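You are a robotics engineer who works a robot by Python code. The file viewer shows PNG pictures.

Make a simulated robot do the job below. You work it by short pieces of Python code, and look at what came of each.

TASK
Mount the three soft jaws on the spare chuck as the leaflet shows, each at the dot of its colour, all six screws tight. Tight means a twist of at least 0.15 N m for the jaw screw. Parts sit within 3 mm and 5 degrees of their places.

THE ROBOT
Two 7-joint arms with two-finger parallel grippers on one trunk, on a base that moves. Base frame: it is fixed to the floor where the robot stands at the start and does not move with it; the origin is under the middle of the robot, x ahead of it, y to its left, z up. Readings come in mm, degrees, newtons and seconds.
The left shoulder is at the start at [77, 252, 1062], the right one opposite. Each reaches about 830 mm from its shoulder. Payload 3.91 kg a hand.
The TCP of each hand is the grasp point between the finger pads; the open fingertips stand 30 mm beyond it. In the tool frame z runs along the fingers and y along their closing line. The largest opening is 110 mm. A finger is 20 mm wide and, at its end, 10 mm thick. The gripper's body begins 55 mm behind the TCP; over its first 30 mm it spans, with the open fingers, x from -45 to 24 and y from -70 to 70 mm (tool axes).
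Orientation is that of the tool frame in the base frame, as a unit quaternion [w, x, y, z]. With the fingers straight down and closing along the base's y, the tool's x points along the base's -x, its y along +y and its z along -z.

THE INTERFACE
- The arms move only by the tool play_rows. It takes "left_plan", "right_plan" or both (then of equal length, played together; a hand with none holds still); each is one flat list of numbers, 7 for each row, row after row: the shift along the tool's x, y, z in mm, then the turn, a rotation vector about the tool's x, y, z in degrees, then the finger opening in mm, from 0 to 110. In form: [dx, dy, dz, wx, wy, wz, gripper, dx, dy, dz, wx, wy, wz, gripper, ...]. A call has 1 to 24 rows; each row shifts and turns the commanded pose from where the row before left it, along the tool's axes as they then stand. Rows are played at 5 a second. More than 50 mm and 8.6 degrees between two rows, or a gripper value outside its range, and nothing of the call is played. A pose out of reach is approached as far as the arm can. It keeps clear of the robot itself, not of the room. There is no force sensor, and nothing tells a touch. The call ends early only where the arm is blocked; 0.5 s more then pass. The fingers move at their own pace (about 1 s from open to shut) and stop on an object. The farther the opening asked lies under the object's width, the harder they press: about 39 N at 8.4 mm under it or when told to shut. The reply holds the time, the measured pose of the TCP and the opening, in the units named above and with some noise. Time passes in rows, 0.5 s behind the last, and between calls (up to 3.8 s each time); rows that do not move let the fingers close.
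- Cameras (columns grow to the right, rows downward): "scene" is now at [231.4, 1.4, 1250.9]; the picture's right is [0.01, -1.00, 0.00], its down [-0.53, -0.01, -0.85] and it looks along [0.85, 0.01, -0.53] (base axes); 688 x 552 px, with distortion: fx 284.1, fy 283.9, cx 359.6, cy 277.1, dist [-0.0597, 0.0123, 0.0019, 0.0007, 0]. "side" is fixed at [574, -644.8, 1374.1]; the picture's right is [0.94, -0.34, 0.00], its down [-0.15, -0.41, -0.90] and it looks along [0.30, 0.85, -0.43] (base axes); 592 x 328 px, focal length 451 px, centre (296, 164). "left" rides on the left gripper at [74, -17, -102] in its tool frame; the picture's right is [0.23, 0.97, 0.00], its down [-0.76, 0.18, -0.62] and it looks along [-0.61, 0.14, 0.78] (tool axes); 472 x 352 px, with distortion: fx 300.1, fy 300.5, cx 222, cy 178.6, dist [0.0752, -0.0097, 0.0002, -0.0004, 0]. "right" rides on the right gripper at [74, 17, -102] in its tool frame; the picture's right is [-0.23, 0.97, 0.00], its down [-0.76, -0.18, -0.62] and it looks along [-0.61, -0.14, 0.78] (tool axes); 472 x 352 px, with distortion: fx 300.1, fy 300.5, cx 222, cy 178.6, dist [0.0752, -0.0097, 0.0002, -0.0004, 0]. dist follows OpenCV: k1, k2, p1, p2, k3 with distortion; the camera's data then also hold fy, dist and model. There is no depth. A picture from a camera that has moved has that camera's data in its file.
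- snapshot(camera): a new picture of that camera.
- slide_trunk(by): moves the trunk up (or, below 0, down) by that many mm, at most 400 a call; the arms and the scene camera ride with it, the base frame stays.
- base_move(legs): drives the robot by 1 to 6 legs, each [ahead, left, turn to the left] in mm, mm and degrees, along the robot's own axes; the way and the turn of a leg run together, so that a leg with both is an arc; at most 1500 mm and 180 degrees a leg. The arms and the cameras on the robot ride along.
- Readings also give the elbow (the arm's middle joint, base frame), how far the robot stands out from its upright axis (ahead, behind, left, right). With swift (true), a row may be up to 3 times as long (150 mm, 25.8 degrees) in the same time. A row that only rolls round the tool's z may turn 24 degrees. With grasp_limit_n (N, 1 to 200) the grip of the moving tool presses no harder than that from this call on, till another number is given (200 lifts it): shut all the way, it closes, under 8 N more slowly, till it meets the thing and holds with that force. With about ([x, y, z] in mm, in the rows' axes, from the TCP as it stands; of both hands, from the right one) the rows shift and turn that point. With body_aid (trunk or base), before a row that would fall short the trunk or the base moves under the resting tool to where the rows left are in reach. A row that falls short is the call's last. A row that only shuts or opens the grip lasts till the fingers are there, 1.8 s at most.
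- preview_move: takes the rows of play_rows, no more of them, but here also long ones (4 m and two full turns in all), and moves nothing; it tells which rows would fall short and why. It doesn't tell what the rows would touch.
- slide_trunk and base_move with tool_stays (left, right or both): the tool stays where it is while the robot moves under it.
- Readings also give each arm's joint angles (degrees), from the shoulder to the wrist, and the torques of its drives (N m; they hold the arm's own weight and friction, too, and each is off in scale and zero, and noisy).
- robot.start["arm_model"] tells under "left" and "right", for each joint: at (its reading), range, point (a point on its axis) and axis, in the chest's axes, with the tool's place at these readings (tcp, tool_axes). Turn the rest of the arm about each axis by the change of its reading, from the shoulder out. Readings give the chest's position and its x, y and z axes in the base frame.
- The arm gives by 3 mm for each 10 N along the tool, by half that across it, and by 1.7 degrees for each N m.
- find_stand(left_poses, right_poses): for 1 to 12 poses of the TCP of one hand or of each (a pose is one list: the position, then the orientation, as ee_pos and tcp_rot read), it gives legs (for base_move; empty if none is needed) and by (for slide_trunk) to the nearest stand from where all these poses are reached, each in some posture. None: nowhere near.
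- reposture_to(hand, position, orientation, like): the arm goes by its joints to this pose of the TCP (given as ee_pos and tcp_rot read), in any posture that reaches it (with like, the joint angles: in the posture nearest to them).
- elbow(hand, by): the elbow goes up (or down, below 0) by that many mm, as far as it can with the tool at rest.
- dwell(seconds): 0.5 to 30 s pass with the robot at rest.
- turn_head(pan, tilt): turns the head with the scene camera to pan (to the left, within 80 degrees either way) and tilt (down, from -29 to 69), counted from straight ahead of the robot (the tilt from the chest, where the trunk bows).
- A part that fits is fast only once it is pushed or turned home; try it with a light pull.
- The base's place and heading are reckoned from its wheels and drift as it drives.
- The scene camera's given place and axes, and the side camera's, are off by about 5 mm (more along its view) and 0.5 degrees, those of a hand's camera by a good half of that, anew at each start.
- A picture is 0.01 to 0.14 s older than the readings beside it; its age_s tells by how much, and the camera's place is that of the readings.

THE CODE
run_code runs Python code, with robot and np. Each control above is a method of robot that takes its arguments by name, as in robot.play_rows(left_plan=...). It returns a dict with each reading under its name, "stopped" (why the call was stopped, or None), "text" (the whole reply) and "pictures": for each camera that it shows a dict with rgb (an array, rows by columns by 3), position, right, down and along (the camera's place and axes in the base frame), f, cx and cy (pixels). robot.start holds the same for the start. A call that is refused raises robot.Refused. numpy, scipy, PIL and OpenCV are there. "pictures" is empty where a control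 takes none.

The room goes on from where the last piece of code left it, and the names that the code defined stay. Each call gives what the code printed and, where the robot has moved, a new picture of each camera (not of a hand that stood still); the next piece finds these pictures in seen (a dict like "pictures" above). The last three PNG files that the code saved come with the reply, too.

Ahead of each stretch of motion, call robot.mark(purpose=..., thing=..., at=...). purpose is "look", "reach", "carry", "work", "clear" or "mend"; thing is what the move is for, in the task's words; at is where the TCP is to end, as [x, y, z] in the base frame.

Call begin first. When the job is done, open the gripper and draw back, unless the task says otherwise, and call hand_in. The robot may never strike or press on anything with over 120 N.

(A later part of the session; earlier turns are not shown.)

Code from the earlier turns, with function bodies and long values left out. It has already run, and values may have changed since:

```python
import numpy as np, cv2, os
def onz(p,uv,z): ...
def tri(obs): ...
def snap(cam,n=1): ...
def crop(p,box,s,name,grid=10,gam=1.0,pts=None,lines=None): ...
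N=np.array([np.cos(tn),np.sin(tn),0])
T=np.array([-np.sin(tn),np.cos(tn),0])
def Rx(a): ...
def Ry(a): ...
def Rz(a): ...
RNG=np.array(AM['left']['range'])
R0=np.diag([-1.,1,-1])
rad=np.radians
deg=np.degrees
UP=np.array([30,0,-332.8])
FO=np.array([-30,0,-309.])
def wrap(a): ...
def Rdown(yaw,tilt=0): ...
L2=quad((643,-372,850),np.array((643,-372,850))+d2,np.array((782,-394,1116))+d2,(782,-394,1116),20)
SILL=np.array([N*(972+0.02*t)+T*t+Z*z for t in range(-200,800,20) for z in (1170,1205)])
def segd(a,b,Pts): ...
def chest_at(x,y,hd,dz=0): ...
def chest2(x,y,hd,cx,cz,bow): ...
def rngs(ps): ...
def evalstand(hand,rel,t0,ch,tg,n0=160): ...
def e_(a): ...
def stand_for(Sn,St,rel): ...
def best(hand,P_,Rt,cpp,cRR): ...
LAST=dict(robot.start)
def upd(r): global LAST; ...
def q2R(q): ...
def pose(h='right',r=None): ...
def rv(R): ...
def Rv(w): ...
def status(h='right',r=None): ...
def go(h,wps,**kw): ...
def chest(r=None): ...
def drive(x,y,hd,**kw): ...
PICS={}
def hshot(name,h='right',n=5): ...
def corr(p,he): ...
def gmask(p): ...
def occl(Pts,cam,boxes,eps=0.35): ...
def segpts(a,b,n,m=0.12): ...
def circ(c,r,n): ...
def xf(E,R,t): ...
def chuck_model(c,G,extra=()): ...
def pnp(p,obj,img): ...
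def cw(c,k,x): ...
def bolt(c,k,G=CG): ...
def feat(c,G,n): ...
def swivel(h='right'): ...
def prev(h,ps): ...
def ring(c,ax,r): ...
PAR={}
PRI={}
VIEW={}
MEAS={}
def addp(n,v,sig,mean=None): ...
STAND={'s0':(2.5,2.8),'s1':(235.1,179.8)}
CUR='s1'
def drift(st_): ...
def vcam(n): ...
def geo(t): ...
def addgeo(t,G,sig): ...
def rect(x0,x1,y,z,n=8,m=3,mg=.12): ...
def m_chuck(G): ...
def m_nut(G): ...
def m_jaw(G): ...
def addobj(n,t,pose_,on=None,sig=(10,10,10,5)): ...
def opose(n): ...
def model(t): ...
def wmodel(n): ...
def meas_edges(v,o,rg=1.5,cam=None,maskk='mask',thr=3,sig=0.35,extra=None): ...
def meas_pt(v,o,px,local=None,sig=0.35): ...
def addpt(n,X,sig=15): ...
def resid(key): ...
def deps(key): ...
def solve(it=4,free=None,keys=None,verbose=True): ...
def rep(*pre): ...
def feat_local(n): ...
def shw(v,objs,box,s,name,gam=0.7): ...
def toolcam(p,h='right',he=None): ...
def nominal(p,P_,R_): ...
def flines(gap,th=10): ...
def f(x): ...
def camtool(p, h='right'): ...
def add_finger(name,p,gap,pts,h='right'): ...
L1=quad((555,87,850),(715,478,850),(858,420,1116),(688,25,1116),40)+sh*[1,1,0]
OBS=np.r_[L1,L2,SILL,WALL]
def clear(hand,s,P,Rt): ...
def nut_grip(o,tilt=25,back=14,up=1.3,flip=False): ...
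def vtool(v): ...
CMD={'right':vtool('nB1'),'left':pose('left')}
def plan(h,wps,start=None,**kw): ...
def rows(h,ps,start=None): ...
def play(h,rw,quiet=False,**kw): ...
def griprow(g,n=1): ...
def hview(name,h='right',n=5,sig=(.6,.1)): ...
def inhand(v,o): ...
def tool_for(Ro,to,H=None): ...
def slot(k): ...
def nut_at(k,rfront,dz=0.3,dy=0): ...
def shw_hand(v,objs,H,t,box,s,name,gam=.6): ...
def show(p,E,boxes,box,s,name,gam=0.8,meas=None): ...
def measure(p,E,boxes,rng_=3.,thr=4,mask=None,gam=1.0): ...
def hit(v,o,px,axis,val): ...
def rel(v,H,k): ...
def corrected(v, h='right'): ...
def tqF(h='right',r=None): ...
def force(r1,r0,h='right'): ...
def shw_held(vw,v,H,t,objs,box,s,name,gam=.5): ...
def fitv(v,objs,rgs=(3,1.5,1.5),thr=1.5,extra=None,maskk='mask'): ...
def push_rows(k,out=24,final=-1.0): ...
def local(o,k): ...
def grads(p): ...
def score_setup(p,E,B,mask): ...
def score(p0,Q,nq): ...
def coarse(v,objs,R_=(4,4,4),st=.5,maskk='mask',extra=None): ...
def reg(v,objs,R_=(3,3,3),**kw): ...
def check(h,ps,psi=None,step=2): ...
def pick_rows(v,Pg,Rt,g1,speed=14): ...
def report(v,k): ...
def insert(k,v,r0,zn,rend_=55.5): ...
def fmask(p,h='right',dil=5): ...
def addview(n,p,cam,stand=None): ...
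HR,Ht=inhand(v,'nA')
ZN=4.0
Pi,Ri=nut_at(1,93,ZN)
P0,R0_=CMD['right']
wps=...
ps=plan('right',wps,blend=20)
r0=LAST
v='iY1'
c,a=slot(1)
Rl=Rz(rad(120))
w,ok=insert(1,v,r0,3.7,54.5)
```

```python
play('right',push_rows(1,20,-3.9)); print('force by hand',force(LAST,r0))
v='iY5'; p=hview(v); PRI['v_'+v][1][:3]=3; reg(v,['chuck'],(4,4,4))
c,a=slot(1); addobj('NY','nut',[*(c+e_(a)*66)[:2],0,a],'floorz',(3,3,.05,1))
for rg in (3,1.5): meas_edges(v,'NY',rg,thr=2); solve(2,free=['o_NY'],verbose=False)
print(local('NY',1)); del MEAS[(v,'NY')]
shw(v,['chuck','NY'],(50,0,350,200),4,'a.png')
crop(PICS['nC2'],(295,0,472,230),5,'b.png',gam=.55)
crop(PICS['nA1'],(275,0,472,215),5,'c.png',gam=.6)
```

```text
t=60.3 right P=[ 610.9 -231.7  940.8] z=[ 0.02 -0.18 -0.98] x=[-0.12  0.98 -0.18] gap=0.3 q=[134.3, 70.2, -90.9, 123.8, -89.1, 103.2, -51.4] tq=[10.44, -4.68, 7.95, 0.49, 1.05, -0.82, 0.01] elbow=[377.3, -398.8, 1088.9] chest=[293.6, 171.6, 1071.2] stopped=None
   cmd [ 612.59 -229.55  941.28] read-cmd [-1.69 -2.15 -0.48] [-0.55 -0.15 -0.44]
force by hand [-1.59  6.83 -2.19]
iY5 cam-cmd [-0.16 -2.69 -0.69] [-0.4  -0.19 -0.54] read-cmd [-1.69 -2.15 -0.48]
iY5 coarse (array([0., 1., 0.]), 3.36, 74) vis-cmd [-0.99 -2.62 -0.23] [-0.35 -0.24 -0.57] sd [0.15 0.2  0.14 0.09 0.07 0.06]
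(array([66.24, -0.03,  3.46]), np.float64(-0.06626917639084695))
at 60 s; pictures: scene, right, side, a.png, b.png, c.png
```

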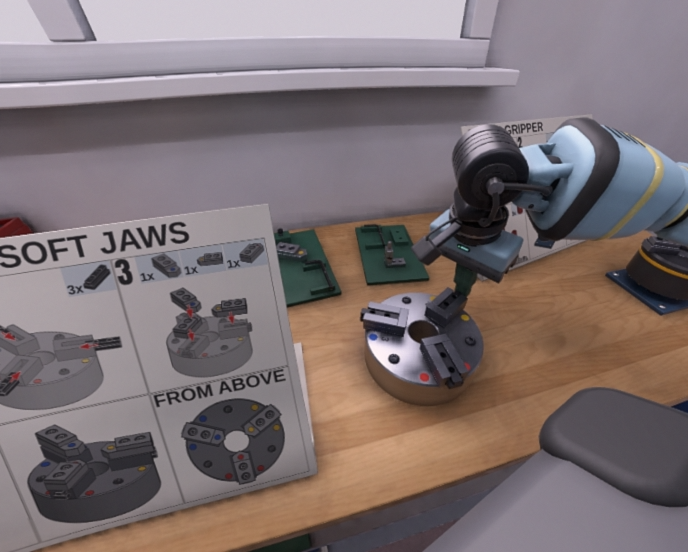

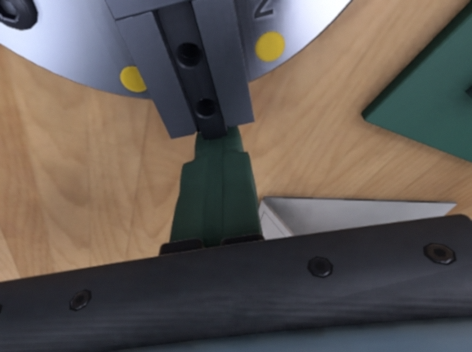

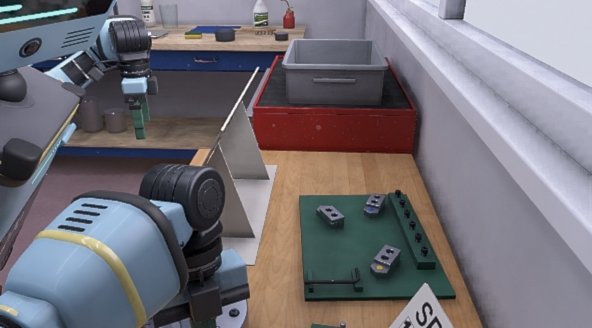

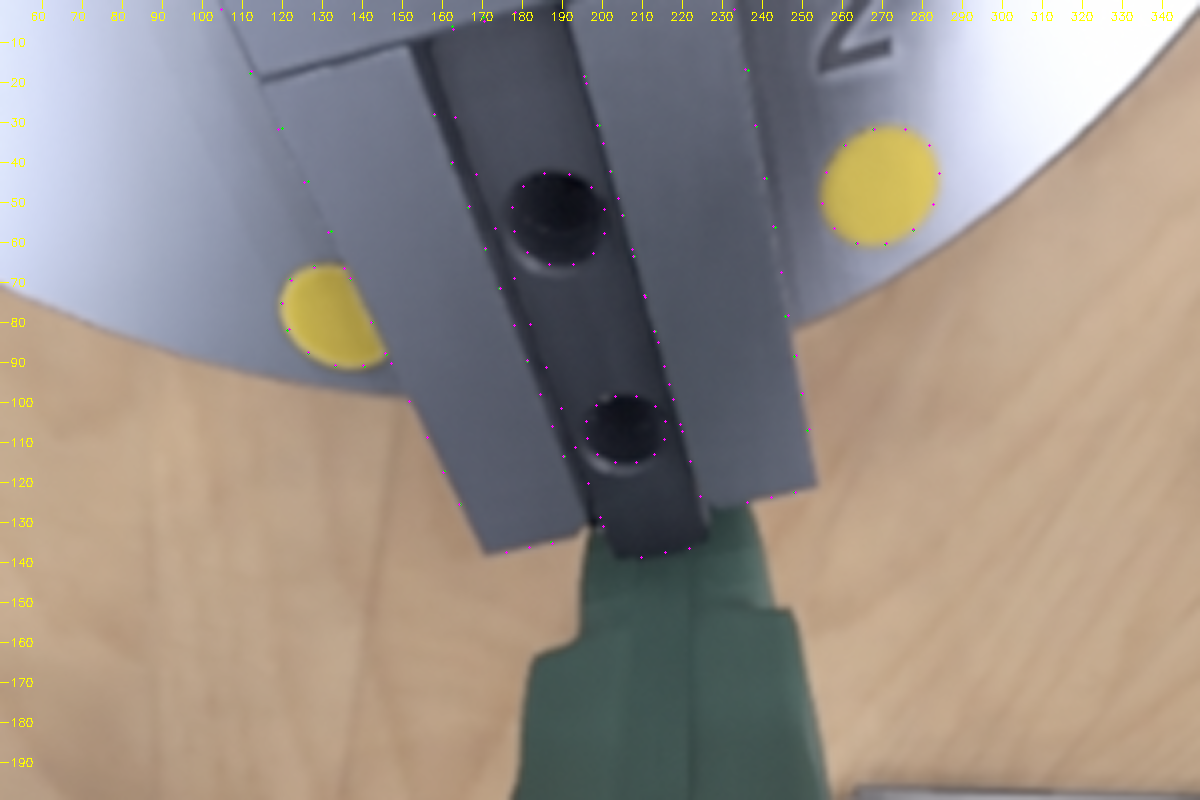

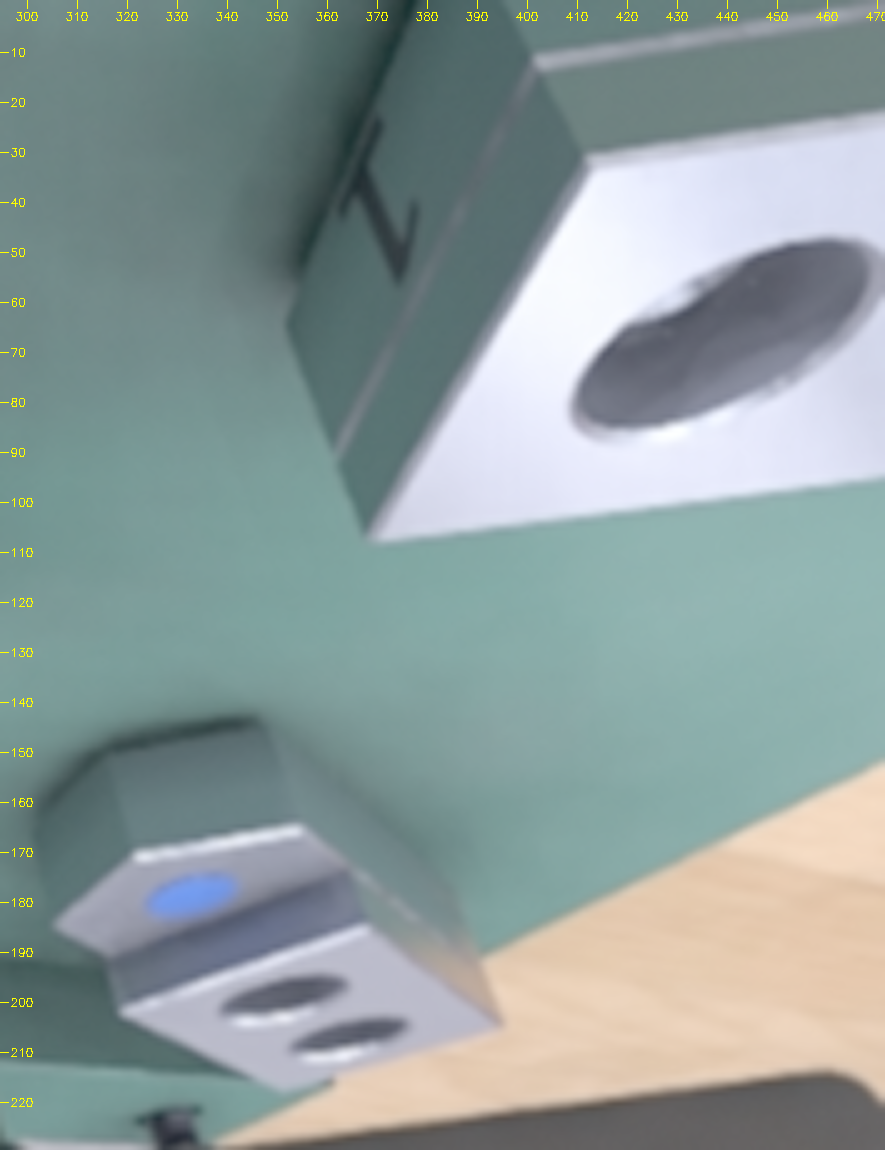

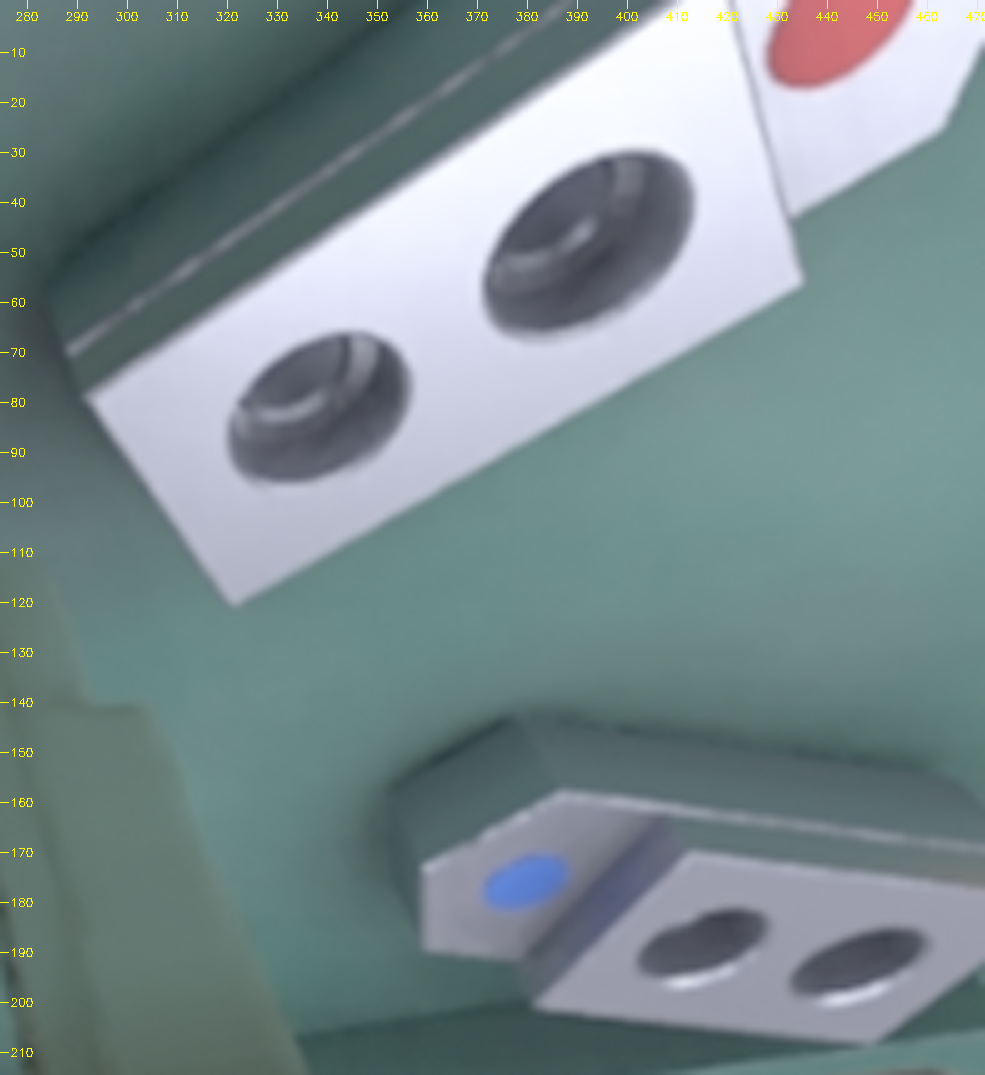

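```python
def ik_psi(hand,P_,Rt,cpp,cRR,psi=90):
    # one solution at the given elbow swivel, on the branch the arm is in
    sg=1 if hand=='left' else -1
    S=np.array([20,252.*sg,0]); W=cRR.T@(np.array(P_)-190*Rt[:,2]-cpp)-S; Rc=cRR.T@Rt
    d=np.linalg.norm(W); c=(d*d-334.15**2-310.45**2)/(2*334.15*310.45)
    if abs(c)>1: return None
    q4=np.arccos(c)+0.0899+0.09678
    w0=UP+Ry(-q4)@FO; e1=w0/d; e2=UP-e1*(UP@e1); e2/=np.linalg.norm(e2); B0=np.c_[e1,e2,np.cross(e1,e2)]
    f1=W/d; up=cRR[2]; g=up-f1*(up@f1); g/=np.linalg.norm(g); h=np.cross(f1,g)*-sg
    f2=np.cos(rad(psi))*g+np.sin(rad(psi))*h; Ru=np.c_[f1,f2,np.cross(f1,f2)]@B0.T
    a=deg(np.array([np.arctan2(Ru[0,2],Ru[2,2]),np.arcsin(-Ru[1,2]),np.arctan2(Ru[1,0],Ru[1,1])]))
    Rw=(Ru@Ry(-q4)).T@Rc@R0.T
    w=deg(np.array([np.arctan2(Rw[1,2],Rw[0,2]),np.arccos(np.clip(Rw[2,2],-1,1)),np.arctan2(Rw[2,1],-Rw[2,0])]))
    if hand=='right': w=wrap([w[0]+180,-w[1],w[2]+180])
    q=np.array([-a[0],sg*a[1],sg*a[2],deg(q4),sg*w[0],-w[1],sg*w[2]])
    return dict(psi=psi,q=q,mg=np.minimum(q-RNG[:,0],RNG[:,1]-q),S=cRR@S+cpp,E=cRR@(S+Ru@UP)+cpp,W=cRR@(S+W)+cpp)
print(ik_psi('right',*CMD['right'],*chest(),90)['q'],LAST['right_joint angles'])
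OBS_full=OBS; OBS=np.r_[L1[(L1@T)<480],L2[(L2@T)>-250],SILL]; print(len(OBS))
def marg(hand,P_,Rt,ch,psi=90):
    s=ik_psi(hand,P_,Rt,*ch,psi)
    if s is None: return -50
    m=s['mg'].copy(); m[3]=min(144-s['q'][3],(s['q'][3]-22)*.5); m[1]=min(m[1],84-s['q'][1])
    if m.min()<0: return m.min()
    a,g_=clear(hand,s,P_,Rt); return min(m.min(),(a-12)*.4,(g_-12)*.4)
def jaw_tool(R,t,opt,tilt,xg=3,up=4):
    a=deg(np.arctan2(R[1,0],R[0,0])); Rt=Rdown(a+(180 if opt==1 else 0),tilt)
    tip=t+R@[xg,0,up+10*abs(np.sin(rad(tilt)))]; return tip-30*Rt[:,2],Rt
def jaw_place(k):
    c,a=slot(k); return Rz(rad(a+180)),c+e_(a)*66+[0,0,geo('chuck')['h']]
JK={'jR':0,'jY':1,'jB':2}; tilts=range(-30,31,10)
stands=[]
for Sn in (285,315,345,375,400):
    for St in range(-120,161,40):
        for rel in (15,25,35,45,55):
            c,hd=stand_for(Sn,St,rel)
            if c@N<=163: stands.append((Sn,St,rel,chest_at(c[0],c[1],hd))); break
TAB={}
for Sn,St,rel,ch in stands:
    for j,k in JK.items():
        for opt in(1,2):
            for tl in tilts:
                Pp,Rp=jaw_tool(*opose(j),opt,tl); Pq,Rq=jaw_tool(*jaw_place(k),opt,tl)
                TAB[(Sn,St,j,opt,tl)]=(min(marg('right',Pp,Rp,ch),marg('right',Pp+[0,0,30],Rp,ch)),min(marg('right',Pq,Rq,ch),marg('right',Pq+[0,0,30],Rq,ch)))
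for Sn,St,rel,ch in stands:
    txt=f'{Sn} {St} rel{rel}:'
    for j in JK:
        ks=[k for k in TAB if k[:3]==(Sn,St,j)]; b=max(ks,key=lambda k:min(TAB[k]))
        txt+=f'  {j} both {min(TAB[b]):.0f} (o{b[3]} t{b[4]}) pick {max(TAB[k][0] for k in ks):.0f} put {max(TAB[k][1] for k in ks):.0f} |'
    print(txt)
```

```text
[139.37  69.97 -96.7  123.45 -87.8  101.1  -52.16] [134.3, 70.2, -90.9, 123.8, -89.1, 103.2, -51.4]
984
285 -120 rel15:  jR both -50 (o1 t-30) pick -50 put 19 |  jY both -50 (o1 t-30) pick -50 put 31 |  jB both -50 (o1 t-30) pick -50 put 27 |
285 -80 rel15:  jR both -50 (o1 t-30) pick -50 put 18 |  jY both -10 (o1 t30) pick 7 put 25 |  jB both -50 (o1 t-30) pick -50 put 23 |
285 -40 rel15:  jR both -50 (o1 t-30) pick -50 put 17 |  jY both -1 (o1 t20) pick 12 put 22 |  jB both -50 (o1 t-30) pick -50 put 21 |
285 0 rel15:  jR both -50 (o1 t-30) pick -50 put 16 |  jY both 1 (o1 t20) pick 16 put 17 |  jB both -50 (o1 t-30) pick -50 put 18 |
285 40 rel15:  jR both -50 (o1 t-30) pick -50 put 14 |  jY both 2 (o1 t20) pick 18 put 14 |  jB both -50 (o1 t-30) pick -50 put 18 |
285 80 rel15:  jR both -4 (o1 t-10) pick 6 put 12 |  jY both 6 (o1 t10) pick 20 put 11 |  jB both -50 (o1 t-30) pick -50 put 18 |
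285 120 rel15:  jR both -13 (o1 t10) pick 12 put 8 |  jY both 6 (o1 t20) pick 21 put 6 |  jB both -50 (o1 t-30) pick -4 put 14 |
285 160 rel15:  jR both -19 (o1 t-30) pick 14 put 2 |  jY both 1 (o1 t30) pick 22 put 1 |  jB both -49 (o1 t30) pick 3 put 12 |
315 -120 rel25:  jR both -50 (o1 t-30) pick -50 put 21 |  jY both -11 (o1 t30) pick 10 put 25 |  jB both -50 (o1 t-30) pick -50 put 22 |
315 -80 rel25:  jR both -50 (o1 t-30) pick -50 put 20 |  jY both -1 (o1 t20) pick 15 put 18 |  jB both -50 (o1 t-30) pick -50 put 22 |
315 -40 rel25:  jR both -50 (o1 t-30) pick -50 put 18 |  jY both -0 (o1 t20) pick 19 put 16 |  jB both -50 (o1 t-30) pick -50 put 20 |
315 0 rel25:  jR both -16 (o1 t-30) pick -2 put 16 |  jY both 7 (o1 t10) pick 22 put 9 |  jB both -50 (o1 t-30) pick -50 put 17 |
315 40 rel25:  jR both -4 (o1 t0) pick 9 put 11 |  jY both 4 (o2 t-10) pick 24 put 4 |  jB both -50 (o1 t-30) pick -50 put 15 |
315 80 rel25:  jR both -13 (o1 t20) pick 14 put 5 |  jY both -2 (o2 t-20) pick 25 put -2 |  jB both -50 (o1 t-30) pick 7 put 14 |
315 120 rel25:  jR both -23 (o1 t-30) pick 19 put -23 |  jY both -44 (o1 t0) pick 25 put -27 |  jB both -25 (o1 t30) pick 13 put 7 |
315 160 rel25:  jR both -15 (o1 t-20) pick 21 put -15 |  jY both -26 (o2 t10) pick 25 put -21 |  jB both -15 (o1 t30) pick 17 put 6 |
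345 -120 rel35:  jR both -50 (o1 t-30) pick -50 put 23 |  jY both -2 (o1 t20) pick 17 put 17 |  jB both -50 (o1 t-30) pick -50 put 22 |
345 -80 rel35:  jR both -50 (o1 t-30) pick -50 put 22 |  jY both 2 (o1 t10) pick 21 put 13 |  jB both -50 (o1 t-30) pick -50 put 20 |
345 -40 rel35:  jR both -14 (o1 t-30) pick 1 put 15 |  jY both 9 (o2 t-10) pick 24 put 9 |  jB both -50 (o1 t-30) pick -50 put 15 |
345 0 rel35:  jR both -2 (o1 t10) pick 11 put 8 |  jY both 0 (o2 t-20) pick 25 put 0 |  jB both -50 (o1 t-30) pick -50 put 15 |
345 40 rel35:  jR both -18 (o1 t-20) pick 16 put -18 |  jY both -8 (o1 t30) pick 25 put -8 |  jB both -40 (o1 t30) pick 9 put 11 |
345 80 rel35:  jR both -41 (o1 t-10) pick 20 put -41 |  jY both -21 (o2 t10) pick 21 put -12 |  jB both -18 (o1 t30) pick 15 put 8 |
345 120 rel35:  jR both -18 (o2 t10) pick 24 put -18 |  jY both -15 (o1 t-10) pick 18 put -9 |  jB both -10 (o1 t30) pick 19 put -1 |
345 160 rel35:  jR both -12 (o1 t0) pick 27 put -12 |  jY both -10 (o1 t-20) pick 17 put -8 |  jB both -6 (o1 t30) pick 22 put -6 |
375 -120 rel45:  jR both -50 (o1 t-30) pick -50 put 20 |  jY both 2 (o2 t-10) pick 18 put 12 |  jB both -50 (o1 t-30) pick -50 put 20 |
375 -80 rel45:  jR both -10 (o2 t30) pick 1 put 13 |  jY both 6 (o2 t-10) pick 18 put 8 |  jB both -50 (o1 t-30) pick -50 put 15 |
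375 -40 rel45:  jR both -3 (o1 t0) pick 12 put 7 |  jY both -1 (o2 t-20) pick 19 put -1 |  jB both -50 (o1 t-30) pick -50 put 15 |
375 0 rel45:  jR both -13 (o1 t-10) pick 17 put -13 |  jY both -10 (o1 t30) pick 20 put -10 |  jB both -41 (o1 t30) pick 9 put 10 |
375 40 rel45:  jR both -28 (o1 t-30) pick 22 put -28 |  jY both -15 (o1 t-10) pick 18 put -7 |  jB both -17 (o1 t30) pick 16 put 8 |
375 80 rel45:  jR both -20 (o1 t30) pick 25 put -20 |  jY both -8 (o1 t-20) pick 14 put -5 |  jB both -9 (o1 t30) pick 21 put -1 |
375 120 rel45:  jR both -11 (o1 t30) pick 28 put -11 |  jY both -6 (o1 t-20) pick 10 put -4 |  jB both -7 (o1 t30) pick 23 put -7 |
375 160 rel45:  jR both -7 (o1 t30) pick 25 put -7 |  jY both -5 (o2 t20) pick 10 put -3 |  jB both -4 (o1 t30) pick 23 put -4 |
400 -120 rel55:  jR both -50 (o1 t-30) pick -50 put 13 |  jY both -2 (o1 t20) pick 13 put 8 |  jB both -50 (o1 t-30) pick -50 put 17 |
400 -80 rel55:  jR both -5 (o1 t-10) pick 10 put 7 |  jY both -1 (o1 t20) pick 11 put -1 |  jB both -50 (o1 t-30) pick -50 put 15 |
400 -40 rel55:  jR both -7 (o1 t0) pick 17 put -7 |  jY both -10 (o1 t30) pick 11 put -7 |  jB both -50 (o1 t30) pick 7 put 9 |
400 0 rel55:  jR both -20 (o1 t-20) pick 22 put -20 |  jY both -12 (o1 t-10) pick 13 put -5 |  jB both -19 (o1 t30) pick 15 put 4 |
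400 40 rel55:  jR both -18 (o1 t30) pick 25 put -18 |  jY both -6 (o1 t-20) pick 10 put -3 |  jB both -12 (o1 t30) pick 21 put -1 |
400 80 rel55:  jR both -10 (o1 t30) pick 27 put -10 |  jY both -4 (o1 t-20) pick 8 put -2 |  jB both -10 (o2 t-20) pick 23 put -4 |
400 120 rel55:  jR both -6 (o1 t30) pick 21 put -6 |  jY both -3 (o2 t20) pick 4 put -1 |  jB both -8 (o2 t-20) pick 20 put -8 |
400 160 rel55:  jR both -3 (o1 t30) pick 18 put -3 |  jY both -2 (o1 t-20) pick 3 put -1 |  jB both -6 (o2 t-20) pick 16 put -6 |
at 60 s; pictures: none, as the robot has not moved
```

```python
crop(PICS['nC1'],(10,150,130,205),9,'a.png',gam=.5)
def m_screw(G):
    return np.concatenate([circ((0,0,0),G['hr'],16)]),[]
heads={}
obs={6:[('m1',(252.7,219.5)),('nC1',(32.3,188.5)),('D0',(424.2,248))],5:[('m1',(292.3,214.7)),('nC1',(112,193.5)),('D0',(418,235.2)),('nB1',(380.5,193.5))],4:[('m1',(333.5,209.3)),('D0',(412.3,223))],3:[('nC1',(233.3,202)),('D0',(406.8,211.8))]}
for k,o in obs.items():
    X,e=tri([(vcam(a),b) for a,b in o]); heads[k]=X; print(k,X,e)
zh=np.mean([heads[k][2] for k in heads])
for k,q in zip((1,2),[(397.3,191.5),(402,201.3)]): heads[k]=onz(vcam('D0'),q,zh); print(k,heads[k])
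holes={(k,r_):slot(k)[0]+e_(slot(k)[1])*r_+[0,0,21.5+23] for k in range(3) for r_ in(55,77)}
def screw_tool(top,yaw,tilt):
    Rt=Rdown(yaw,tilt); corner=np.array(top,float)-[0,0,10.5]; return corner-Rt@[10*np.sign(tilt),0,30],Rt
res=[]
for Sn,St,rel_,ch in stands:
    if not(300<Sn and -10<St<170): continue
    for tl in (30,35,40,-35,-40,-45):
        yp=[y+(180 if tl<0 else 0) for y in range(-20,41,10)]; yi=[y+(180 if tl<0 else 0) for y in range(-20,181,20)]
        pk=[max((min(marg('right',*screw_tool(heads[s]+[0,0,dz],y,tl),ch) for dz in(0,30)),y) for y in yp) for s in(1,3,6)]
        if min(p_[0] for p_ in pk)<0: continue
        pt=[max((marg('right',*screw_tool(holes[h]+[0,0,20],y,tl),ch),y) for y in yi) for h in holes]
        res.append((min(min(p_[0] for p_ in pk),min(p_[0] for p_ in pt)),Sn,St,rel_,tl,[(round(a),b) for a,b in pk],[(round(a),b) for a,b in pt]))
for r_ in sorted(res,key=lambda r:-r[0])[:14]: print(round(r_[0]),*r_[1:])
```

```text
6 [1016.99  -99.5   890.59] [array([0.1, 0.3]), array([-0.2, -0.9]), array([ 0. , -0.1])]
5 [1039.31  -48.82  886.3 ] [array([11.8, -2.7]), array([21. , -1.5]), array([ 0.7, -2.8]), array([-38.3,   6.4])]
4 [1043.25  -20.17  889.52] [array([-0.3, -0.4]), array([ 0.1, -0.3])]
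3 [1055.71   19.79  890.11] [array([-0.8, -1.4]), array([ 0.1, -0.6])]
1 [1081.55  100.13  889.13]
2 [1068.58   59.37  889.13]
2 375 40 45 -45 [(16, 200), (21, 170), (19, 160)] [(2, 360), (2, 360), (2, 240), (2, 240), (5, 340), (8, 340)]
1 375 160 45 -45 [(20, 190), (22, 160), (9, 160)] [(3, 260), (3, 260), (3, 220), (3, 200), (2, 240), (1, 240)]
1 400 120 55 -45 [(22, 180), (22, 160), (3, 160)] [(2, 280), (2, 300), (3, 240), (3, 220), (2, 260), (1, 260)]
1 400 160 55 -45 [(20, 180), (16, 160), (1, 200)] [(3, 260), (3, 280), (3, 220), (3, 220), (3, 240), (2, 240)]
1 315 160 25 -45 [(15, 200), (20, 180), (19, 160)] [(1, 240), (1, 240), (1, 200), (1, 180), (3, 320), (3, 320)]
1 375 0 45 -45 [(8, 200), (19, 180), (19, 160)] [(9, 360), (9, 360), (1, 240), (1, 240), (11, 340), (10, 340)]
1 375 120 45 -45 [(22, 180), (22, 160), (15, 160)] [(2, 260), (2, 280), (3, 220), (3, 220), (1, 240), (1, 240)]
0 400 80 55 -45 [(22, 180), (22, 160), (10, 160)] [(1, 300), (1, 300), (3, 240), (3, 240), (1, 260), (0, 260)]
0 345 160 35 -45 [(19, 190), (22, 160), (19, 160)] [(2, 240), (2, 260), (2, 200), (2, 200), (1, 220), (0, 220)]
0 375 80 45 -45 [(20, 190), (22, 160), (19, 160)] [(1, 280), (1, 280), (2, 240), (2, 220), (0, 240), (3, 340)]
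0 315 120 25 -45 [(14, 200), (20, 180), (19, 160)] [(0, 340), (2, 340), (0, 200), (0, 200), (6, 320), (7, 320)]
0 345 80 35 -45 [(16, 190), (21, 170), (19, 160)] [(0, 260), (1, 360), (1, 220), (1, 220), (3, 320), (7, 320)]
0 400 120 55 -40 [(18, 180), (17, 160), (4, 160)] [(1, 280), (1, 300), (2, 240), (2, 220), (0, 260), (0, 260)]
0 400 120 55 40 [(26, 10), (24, -20), (4, -20)] [(1, 100), (1, 120), (2, 60), (2, 40), (0, 80), (0, 80)]
at 60 s; pictures: a.png
```

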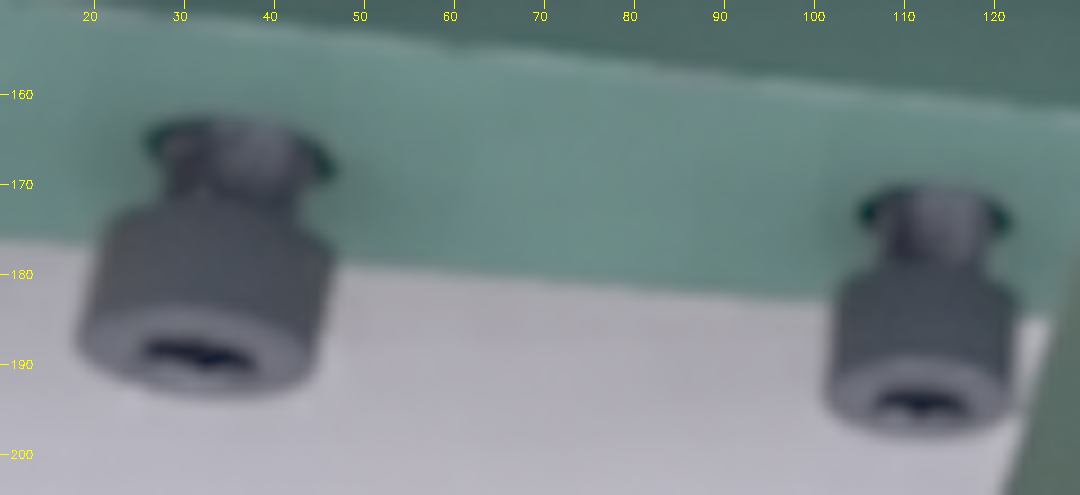

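```python
heads[5]=tri([(vcam('m1'),(292.3,214.7)),(vcam('nC1'),(112,193.5)),(vcam('D0'),(418,235.2))])[0]; print(heads[5])
def CHs(Sn,St,rel_):
    c,hd=stand_for(Sn,St,rel_); return chest_at(c[0],c[1],hd),c,hd
for rel_ in (35,42):
  for Sn,St in [(355,110),(365,80),(365,110),(365,140),(380,80),(380,110)]:
    ch,c,hd=CHs(Sn,St,rel_)
    if c@N>163: continue
    txt=f'G rel{rel_} {Sn},{St} gap {434-c@N:.0f}:'
    for j,opt,tls in (('jB',2,(0,-10,-20,-30)),('jR',1,(10,0,-10,-20)),('jY',2,(0,-10))):
        txt+=f' {j}'+str([round(min(marg('right',jaw_tool(*opose(j),opt,tl)[0]+[0,0,dz],jaw_tool(*opose(j),opt,tl)[1],ch) for dz in(0,30))) for tl in tls])
    for tl in (30,-30):
        txt+=f' s{tl}'+str([max((round(min(marg('right',*screw_tool(heads[s]+[0,0,dz],y+(180 if tl<0 else 0),tl),ch) for dz in(0,30))),y) for y in range(-30,41,10)) for s in(1,2,4,6)])
    print(txt)
  for Sn,St in [(300,0),(300,-40),(270,0),(270,-40),(330,-60),(250,30)]:
    ch,c,hd=CHs(Sn,St,rel_); txt=f'F rel{rel_} {Sn},{St}:'
    for j,opt,tls in (('jB',2,(0,-10,-20,-30)),('jR',1,(10,0,-10,-20)),('jY',2,(0,-10))):
        txt+=f' {j}'+str([round(marg('right',*jaw_tool(*jaw_place(JK[j]),opt,tl),ch)) for tl in tls])
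    txt+=' Ypick'+str([round(marg('right',*jaw_tool(*opose('jY'),2,tl),ch)) for tl in(0,-10,-20)])
    txt+=' s'+str([max((round(marg('right',*screw_tool(holes[h]+[0,0,20],y,30),ch)),y) for y in range(-20,181,20)) for h in[(0,77),(1,55),(2,55)]])
    print(txt)
```

```text
[1030.27  -59.99  890.13]
G rel35 355,110 gap 287: jB[-50, -9, 14, 20] jR[12, 19, 25, 25] jY[4, 10] s30[(2, 20), (15, 10), (20, -20), (17, -20)] s-30[(2, 20), (13, 20), (13, 10), (12, 0)]
G rel35 365,80 gap 277: jB[-50, -50, 12, 19] jR[13, 20, 23, 24] jY[4, 10] s30[(2, 20), (13, 10), (19, -10), (17, -20)] s-30[(2, 20), (13, 10), (13, 10), (12, 0)]
G rel35 365,110 gap 277: jB[-50, 0, 16, 22] jR[14, 21, 26, 26] jY[4, 10] s30[(6, 20), (17, 10), (20, -20), (17, -20)] s-30[(8, 30), (13, 20), (13, 10), (12, 0)]
G rel35 365,140 gap 277: jB[-2, 3, 16, 23] jR[14, 21, 27, 27] jY[4, 10] s30[(8, 20), (18, 0), (20, -20), (17, -20)] s-30[(10, 30), (13, 20), (13, 10), (12, 0)]
F rel35 300,0: jB[16, 13, 6, -8] jR[8, 4, -2, -8] jY[-109, 6] Ypick[-50, 0, 13] s[(10, 160), (4, 160), (17, 140)]
F rel35 300,-40: jB[16, 19, 14, 7] jR[14, 8, 2, -4] jY[7, 11] Ypick[-50, -50, 8] s[(17, 160), (10, 140), (19, 140)]
F rel35 270,0: jB[16, 14, 7, 0] jR[9, 8, 3, -4] jY[-4, 7] Ypick[-50, -50, 1] s[(12, 160), (8, 140), (15, 140)]
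F rel35 270,-40: jB[16, 19, 14, 8] jR[16, 13, 6, 0] jY[9, 11] Ypick[-50, -50, -50] s[(15, 160), (12, 140), (20, 120)]
F rel35 330,-60: jB[16, 19, 13, 6] jR[11, 5, 0, -5] jY[10, 10] Ypick[-50, 1, 13] s[(20, 160), (10, 160), (22, 140)]
F rel35 250,30: jB[16, 10, 4, -88] jR[5, -2, -6, -4] jY[-103, 0] Ypick[-50, -50, -50] s[(8, 160), (7, 140), (12, 140)]
G rel42 355,110 gap 306: jB[-50, -9, 14, 20] jR[12, 19, 25, 25] jY[4, 10] s30[(2, 20), (15, 10), (20, -20), (17, -20)] s-30[(2, 20), (13, 20), (13, 10), (12, 0)]
G rel42 365,80 gap 296: jB[-50, -50, 12, 19] jR[13, 20, 23, 24] jY[4, 10] s30[(2, 20), (13, 10), (19, -10), (17, -20)] s-30[(2, 20), (13, 10), (13, 10), (12, 0)]
G rel42 365,110 gap 296: jB[-50, 0, 16, 22] jR[14, 21, 26, 26] jY[4, 10] s30[(6, 20), (17, 10), (20, -20), (17, -20)] s-30[(8, 30), (13, 20), (13, 10), (12, 0)]
G rel42 365,140 gap 296: jB[-2, 3, 16, 23] jR[14, 21, 27, 27] jY[4, 10] s30[(8, 20), (18, 0), (20, -20), (17, -20)] s-30[(10, 30), (13, 20), (13, 10), (12, 0)]
G rel42 380,80 gap 281: jB[-50, 3, 15, 22] jR[13, 21, 26, 26] jY[4, 10] s30[(9, 10), (16, 10), (20, -20), (17, -20)] s-30[(10, 20), (13, 20), (13, 10), (12, 0)]
G rel42 380,110 gap 281: jB[-50, 9, 16, 23] jR[13, 21, 28, 27] jY[4, 10] s30[(12, 10), (19, 0), (20, -20), (17, -20)] s-30[(13, 20), (13, 20), (13, 10), (12, 0)]
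F rel42 300,0: jB[12, 7, -109, -51] jR[-7, -7, -2, -8] jY[-59, -97] Ypick[-50, 0, 13] s[(8, 180), (-2, 180), (11, 140)]
F rel42 300,-40: jB[16, 13, 7, 1] jR[9, 8, 2, -4] jY[-111, 6] Ypick[-50, -50, 8] s[(11, 160), (6, 160), (17, 140)]
F rel42 270,0: jB[13, 7, -8, -62] jR[-3, -7, -6, -4] jY[-74, -107] Ypick[-50, -50, 1] s[(6, 160), (2, 160), (13, 140)]
F rel42 270,-40: jB[16, 14, 8, 2] jR[10, 10, 6, 0] jY[-5, 7] Ypick[-50, -50, -50] s[(12, 160), (6, 140), (16, 140)]
F rel42 330,-60: jB[16, 17, 11, 5] jR[11, 5, 0, -5] jY[0, 9] Ypick[-50, 1, 13] s[(14, 160), (9, 160), (18, 140)]
F rel42 250,30: jB[9, 1, -83, -32] jR[-90, -78, -71, -71] jY[-53, -79] Ypick[-50, -50, -50] s[(3, 180), (-1, 160), (11, 140)]
at 60 s; pictures: none, as the robot has not moved
```

```python
OBS=OBS_full
_,GC,HD=CHs(366,120,35); _,FC,_=CHs(322,-55,35); print(GC,FC,HD,434-GC@N)
def sim_drive(x,y,hd,P_,R_,psi=None,h='right'):
    psi=psi or swivel(h); x0,y0,h0=LAST['robot x, y, heading']; cpp,cRR=chest()
    for s in np.linspace(0,1,6):
        Rb=Rz(rad((hd-h0)*s)); o0=np.array([x0,y0,0]); o1=o0+s*np.array([x-x0,y-y0,0]); f=lambda X:Rb@(X-o0)+o1
        so=ik_psi(h,f(P_),Rb@R_,f(cpp),Rb@cRR,psi); print(np.round(f(P_)),np.round(clear(h,so,f(P_),Rb@R_)))
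    return f(P_),Rb@R_,(f(cpp),Rb@cRR)
def check2(ps,ch=None,psi=None,step=2,h='right',q7=None):
    psi=psi or swivel(h); ch=ch or chest(); q7=LAST[h+'_joint angles'][6] if q7 is None else q7; n=len(ps)
    for i,(P_,R_,g) in enumerate(ps):
        s=ik_psi(h,P_,R_,*ch,psi)
        if s is None: print('no ik',P_); continue
        q7=q7+wrap(s['q'][6]-q7); s['q'][6]=q7
        if (n-1-i)%step==0: print(np.round(P_),np.round(s['q']).astype(int),np.round(clear(h,s,P_,R_)),'LIMIT' if (s['mg'][:6].min()<0 or abs(q7)>171) else '')
    return q7
P0,R0_=CMD['right']; c,a=slot(1)
wps=[(P0+e_(a)*10,R0_,None,15),(P0+e_(a)*10+[5,0,35],Rdown(-90,6),15),((665,-265,985),Rdown(-153,-15),56)]
ps=plan('right',wps,blend=20); q7=check2(ps)
Pd,Rd,chG=sim_drive(GC[0],GC[1],HD,*ps[-1][:2])
Pg,Rt=jaw_tool(*opose('jB'),2,-20); print(Pg)
ps2=plan('right',[((900,-30,965),Rdown(-133,-18),56),(Pg+[0,0,38],Rt,52)],start=(Pd,Rd),blend=30); check2(ps2+[(Pg,Rt,40)],chG,q7=q7,step=1)
```

```text
[255.07 204.95   0.  ] [147.71  59.92   0.  ] 12.600000000000001 276.2719710275422
[ 617. -240.  964.] [140  71 -93 120 -84 103 -51] [178. 123.] 
[ 628. -244.  978.] [145  71 -97 116 -80 100 -41] [173. 105.] 
[ 639. -250.  980.] [147  72 -99 113 -79  96 -29] [165.  87.] 
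[ 650. -256.  982.] [ 149   73 -102  112  -78   92  -17] [156.  74.] 
[ 660. -262.  984.] [ 151   75 -104  111  -78   87   -5] [150.  67.] 
[ 665. -265.  985.] [ 151   75 -105  111  -79   85    1] [149.  65.] 
[ 665. -265.  985.] [149.  65.]
[ 699. -229.  985.] [144.  73.]
[ 730. -191.  985.] [137. 102.]
[ 760. -151.  985.] [140. 124.]
[ 786. -110.  985.] [133.  95.]
[810. -67. 985.] [110.  75.]
[1016.65   86.63  895.52]
[819. -64. 983.] [ 149   74 -102  109  -79   85    1] [108.  78.] 
[841. -54. 978.] [143  71 -98 105 -80  84   0] [105.  90.] 
[875. -40. 970.] [137  66 -94  98 -82  82  -2] [106.  98.] 
[909. -19. 962.] [133  60 -91  91 -83  80  -3] [105.  82.] 
[938.   8. 955.] [130  54 -89  84 -85  79  -4] [92. 74.] 
[967.  37. 947.] [128  47 -88  75 -86  78  -5] [81. 63.] 
[993.  63. 940.] [127  40 -88  66 -86  77  -8] [72. 54.] 
[1010.   80.  935.] [127  35 -88  59 -86  76 -10] [67. 49.] 
[1017.   87.  934.] [126  33 -88  56 -86  76 -11] [65. 47.] 
[1017.   87.  896.] [122  34 -87  57 -88  73 -11] [68. 70.]
at 60 s; pictures: none, as the robot has not moved
```

```python
NST=[2]
def slide(C,hd=None):
    global CUR
    hd=HD if hd is None else hd
    old={h:pose(h) for h in CMD}; R,t=drift(CUR); Cr=R.T@(np.array([C[0],C[1],0])-t)
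    r=drive(Cr[0],Cr[1],hd-PAR[CUR][2])
    n='s%d'%NST[0]; NST[0]+=1; STAND[n]=tuple(r['robot x, y, heading'][:2]); cc=np.array([*STAND[n],0]); d=R@cc+t-cc
    addp(n,[d[0],d[1],PAR[CUR][2]],[2.5,2.5,.25]); CUR=n
    for h in CMD:
        P_,R_=pose(h); dy=rv(R_@old[h][1].T)[2]; Pc=camtool(robot.snapshot(camera=h)['pictures'][h],h)[0]
        CMD[h]=(np.r_[(P_[:2]+Pc[:2])/2,CMD[h][0][2]],Rz(rad(dy))@CMD[h][1])
    status('right'); return r
def W2R(P_,R_):
    R,t=drift(CUR); return R.T@(np.array(P_)-t),R.T@R_
def regs(v,objs,R_=(5,5,3),**kw):
    # register a view and let the stand's drift take up the offset
    p=VIEW[v]; PAR['v_'+v][:]=PRI['v_'+v][0]; o=coarse(v,objs,R_,**kw); old=PRI['v_'+v][1].copy(); PRI['v_'+v][1][:3]=4; PRI['v_'+v][1][3:]=.25
    fitv(v,objs,(1.5,1.5),**kw); PRI['v_'+v][1][:]=old; solve(3,free=['v_'+v,p['stand']],verbose=False)
    for o_ in objs: meas_edges(v,o_,1.5,thr=1.5)
    solve(2,free=['v_'+v,p['stand']],verbose=False)
    print(v,'coarse',o,'drift',PAR[p['stand']],'vis-cmd',vtool(v)[0]-p['cmd'][0],rv(vtool(v)[1]@p['cmd'][1].T))
wps[-1]=((665,-265,985),Rdown(-153,-15),48)
robot.mark(purpose='clear',thing='T-nut in the yellow slot',at=[665,-265,985])
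go('right',wps,blend=20)
p=hview('o2'); reg('o2',['chuck'])
robot.mark(purpose='reach',thing='blue soft jaw',at=[float(x) for x in Pg])
slide(GC); status('left')
shw('o2',['chuck','NR','NY','NB'],(0,0,472,260),2.5,'a.png')
```

```text
t=63.1 right P=[ 663.8 -264.5  985.7] z=[ 0.24  0.12 -0.96] x=[0.86 0.44 0.26] gap=47.6 q=[138.8, 75.7, -89.4, 111.1, -80.8, 88.6, 2.4] tq=[10.98, -3.02, 8.64, -1.19, -0.09, -0.38, -0.08] elbow=[344.1, -408.1, 1087.8] chest=[295.2, 172.6, 1068.3] stopped=None
   cmd [ 665. -265.  985.] read-cmd [-1.2  0.5  0.7] [ 0.05 -0.35 -0.18]
o2 cam-cmd [-1.19  0.81  0.76] [ 0.1  -0.4  -0.23] read-cmd [-1.2  0.5  0.7]
o2 coarse (array([0. , 0.5, 0.5]), 4.34, 95) vis-cmd [-1.32 -0.03  0.67] [ 0.07 -0.31 -0.25] sd [0.26 0.25 0.26 0.07 0.07 0.05]
[257.8, 206.4, 12.9] None head pan, tilt: [-29.9, 40.1]
t=64.9 right P=[809.8 -64.5 985.9] z=[ 0.18  0.19 -0.96] x=[0.66 0.71 0.26] gap=47.6 q=[138.8, 75.7, -89.4, 111.1, -80.8, 88.6, 2.3] tq=[11.14, -3.3, 8.62, -1.1, -0.06, -0.35, -0.03] elbow=[562.8, -306.6, 1093.6] chest=[313.4, 218.2, 1068.7] stopped=None
t=64.9 left P=[ 482.3  563.6 1008.3] z=[ 0.  0. -1.] x=[-0.97 -0.22 -0.  ] gap=109.9 q=[143.7, 75.4, -78.1, 141.8, 119.6, -105.0, 71.0] tq=[7.57, -3.93, 5.43, -3.44, 0.07, 0.0, -0.01] elbow=[306.9, 797.4, 1105.0] chest=[313.4, 218.2, 1068.7] stopped=None
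at 65 s; pictures: scene, right, left, side, a.png
```

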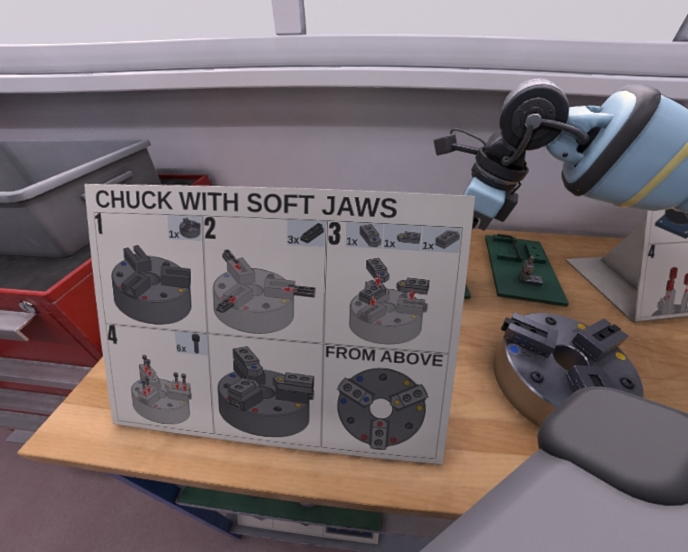

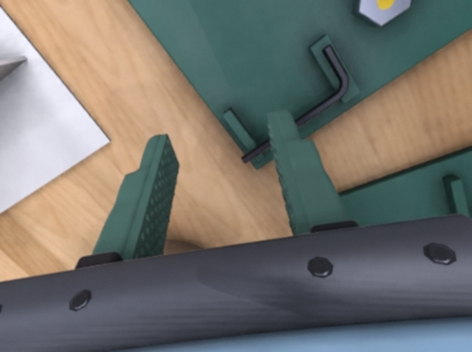

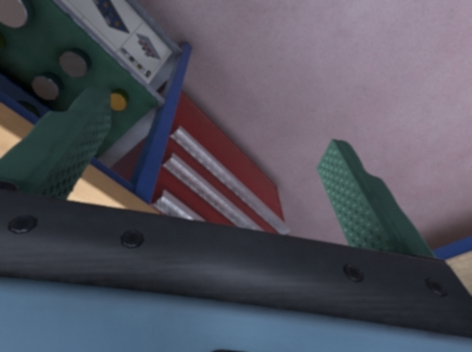

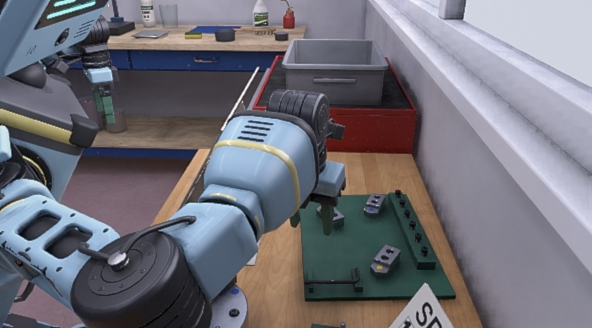

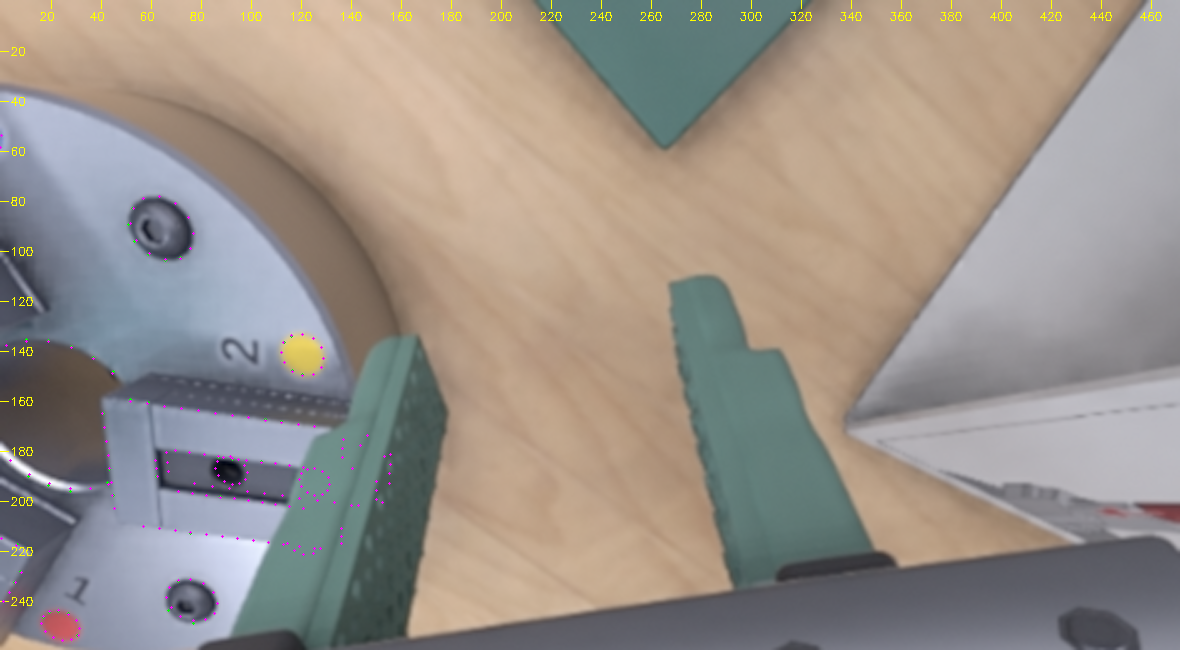

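```python
S7=snap('scene',8); p=hview('k0')
crop(S7,(100,320,330,445),5,'a.png',grid=0,gam=.7)
Pg,Rt=jaw_tool(*opose('jB'),2,-20)
go('right',[((900,-30,965),Rdown(-133,-18),48),(*W2R(Pg+[0,0,34],Rt),48,25)],blend=30)
v='jB1'; p=hview(v); regs(v,['jB'])
shw(v,['jB','jR'],(0,0,472,260),2.5,'b.png',.6); crop(PICS['k0'],(210,20,380,180),6,'c.png',gam=.6)
```

```text
k0 cam-cmd [0.12 0.25 0.19] [ 0.2  -0.31 -0.13] read-cmd [-0.12 -0.25  0.9 ]
t=67.5 right P=[1017.1   86.1  931.3] z=[ 0.24  0.24 -0.94] x=[0.65 0.68 0.34] gap=47.6 q=[127.9, 34.0, -90.2, 57.3, -84.3, 74.9, -10.5] tq=[22.38, -0.26, 7.21, -0.33, -0.06, -0.51, 0.0] elbow=[708.0, -116.5, 1082.8] chest=[313.6, 218.5, 1066.7] stopped=None
   cmd [1016.65   86.63  929.52] read-cmd [ 0.45 -0.53  1.78] [-0.22 -0.13 -0.37]
jB1 cam-cmd [ 0.19 -0.45  2.09] [-0.02 -0.23 -0.33] read-cmd [ 0.45 -0.53  1.78]
jB1 coarse (array([ 2. ,  1.5, -2.5]), 4.18, 72) drift [ 1.17  0.75 -0.22] vis-cmd [ 0.91 -2.42  2.2 ] [-0.03 -0.2  -0.6 ]
at 67 s; pictures: scene, right, side, a.png, b.png, c.png
```

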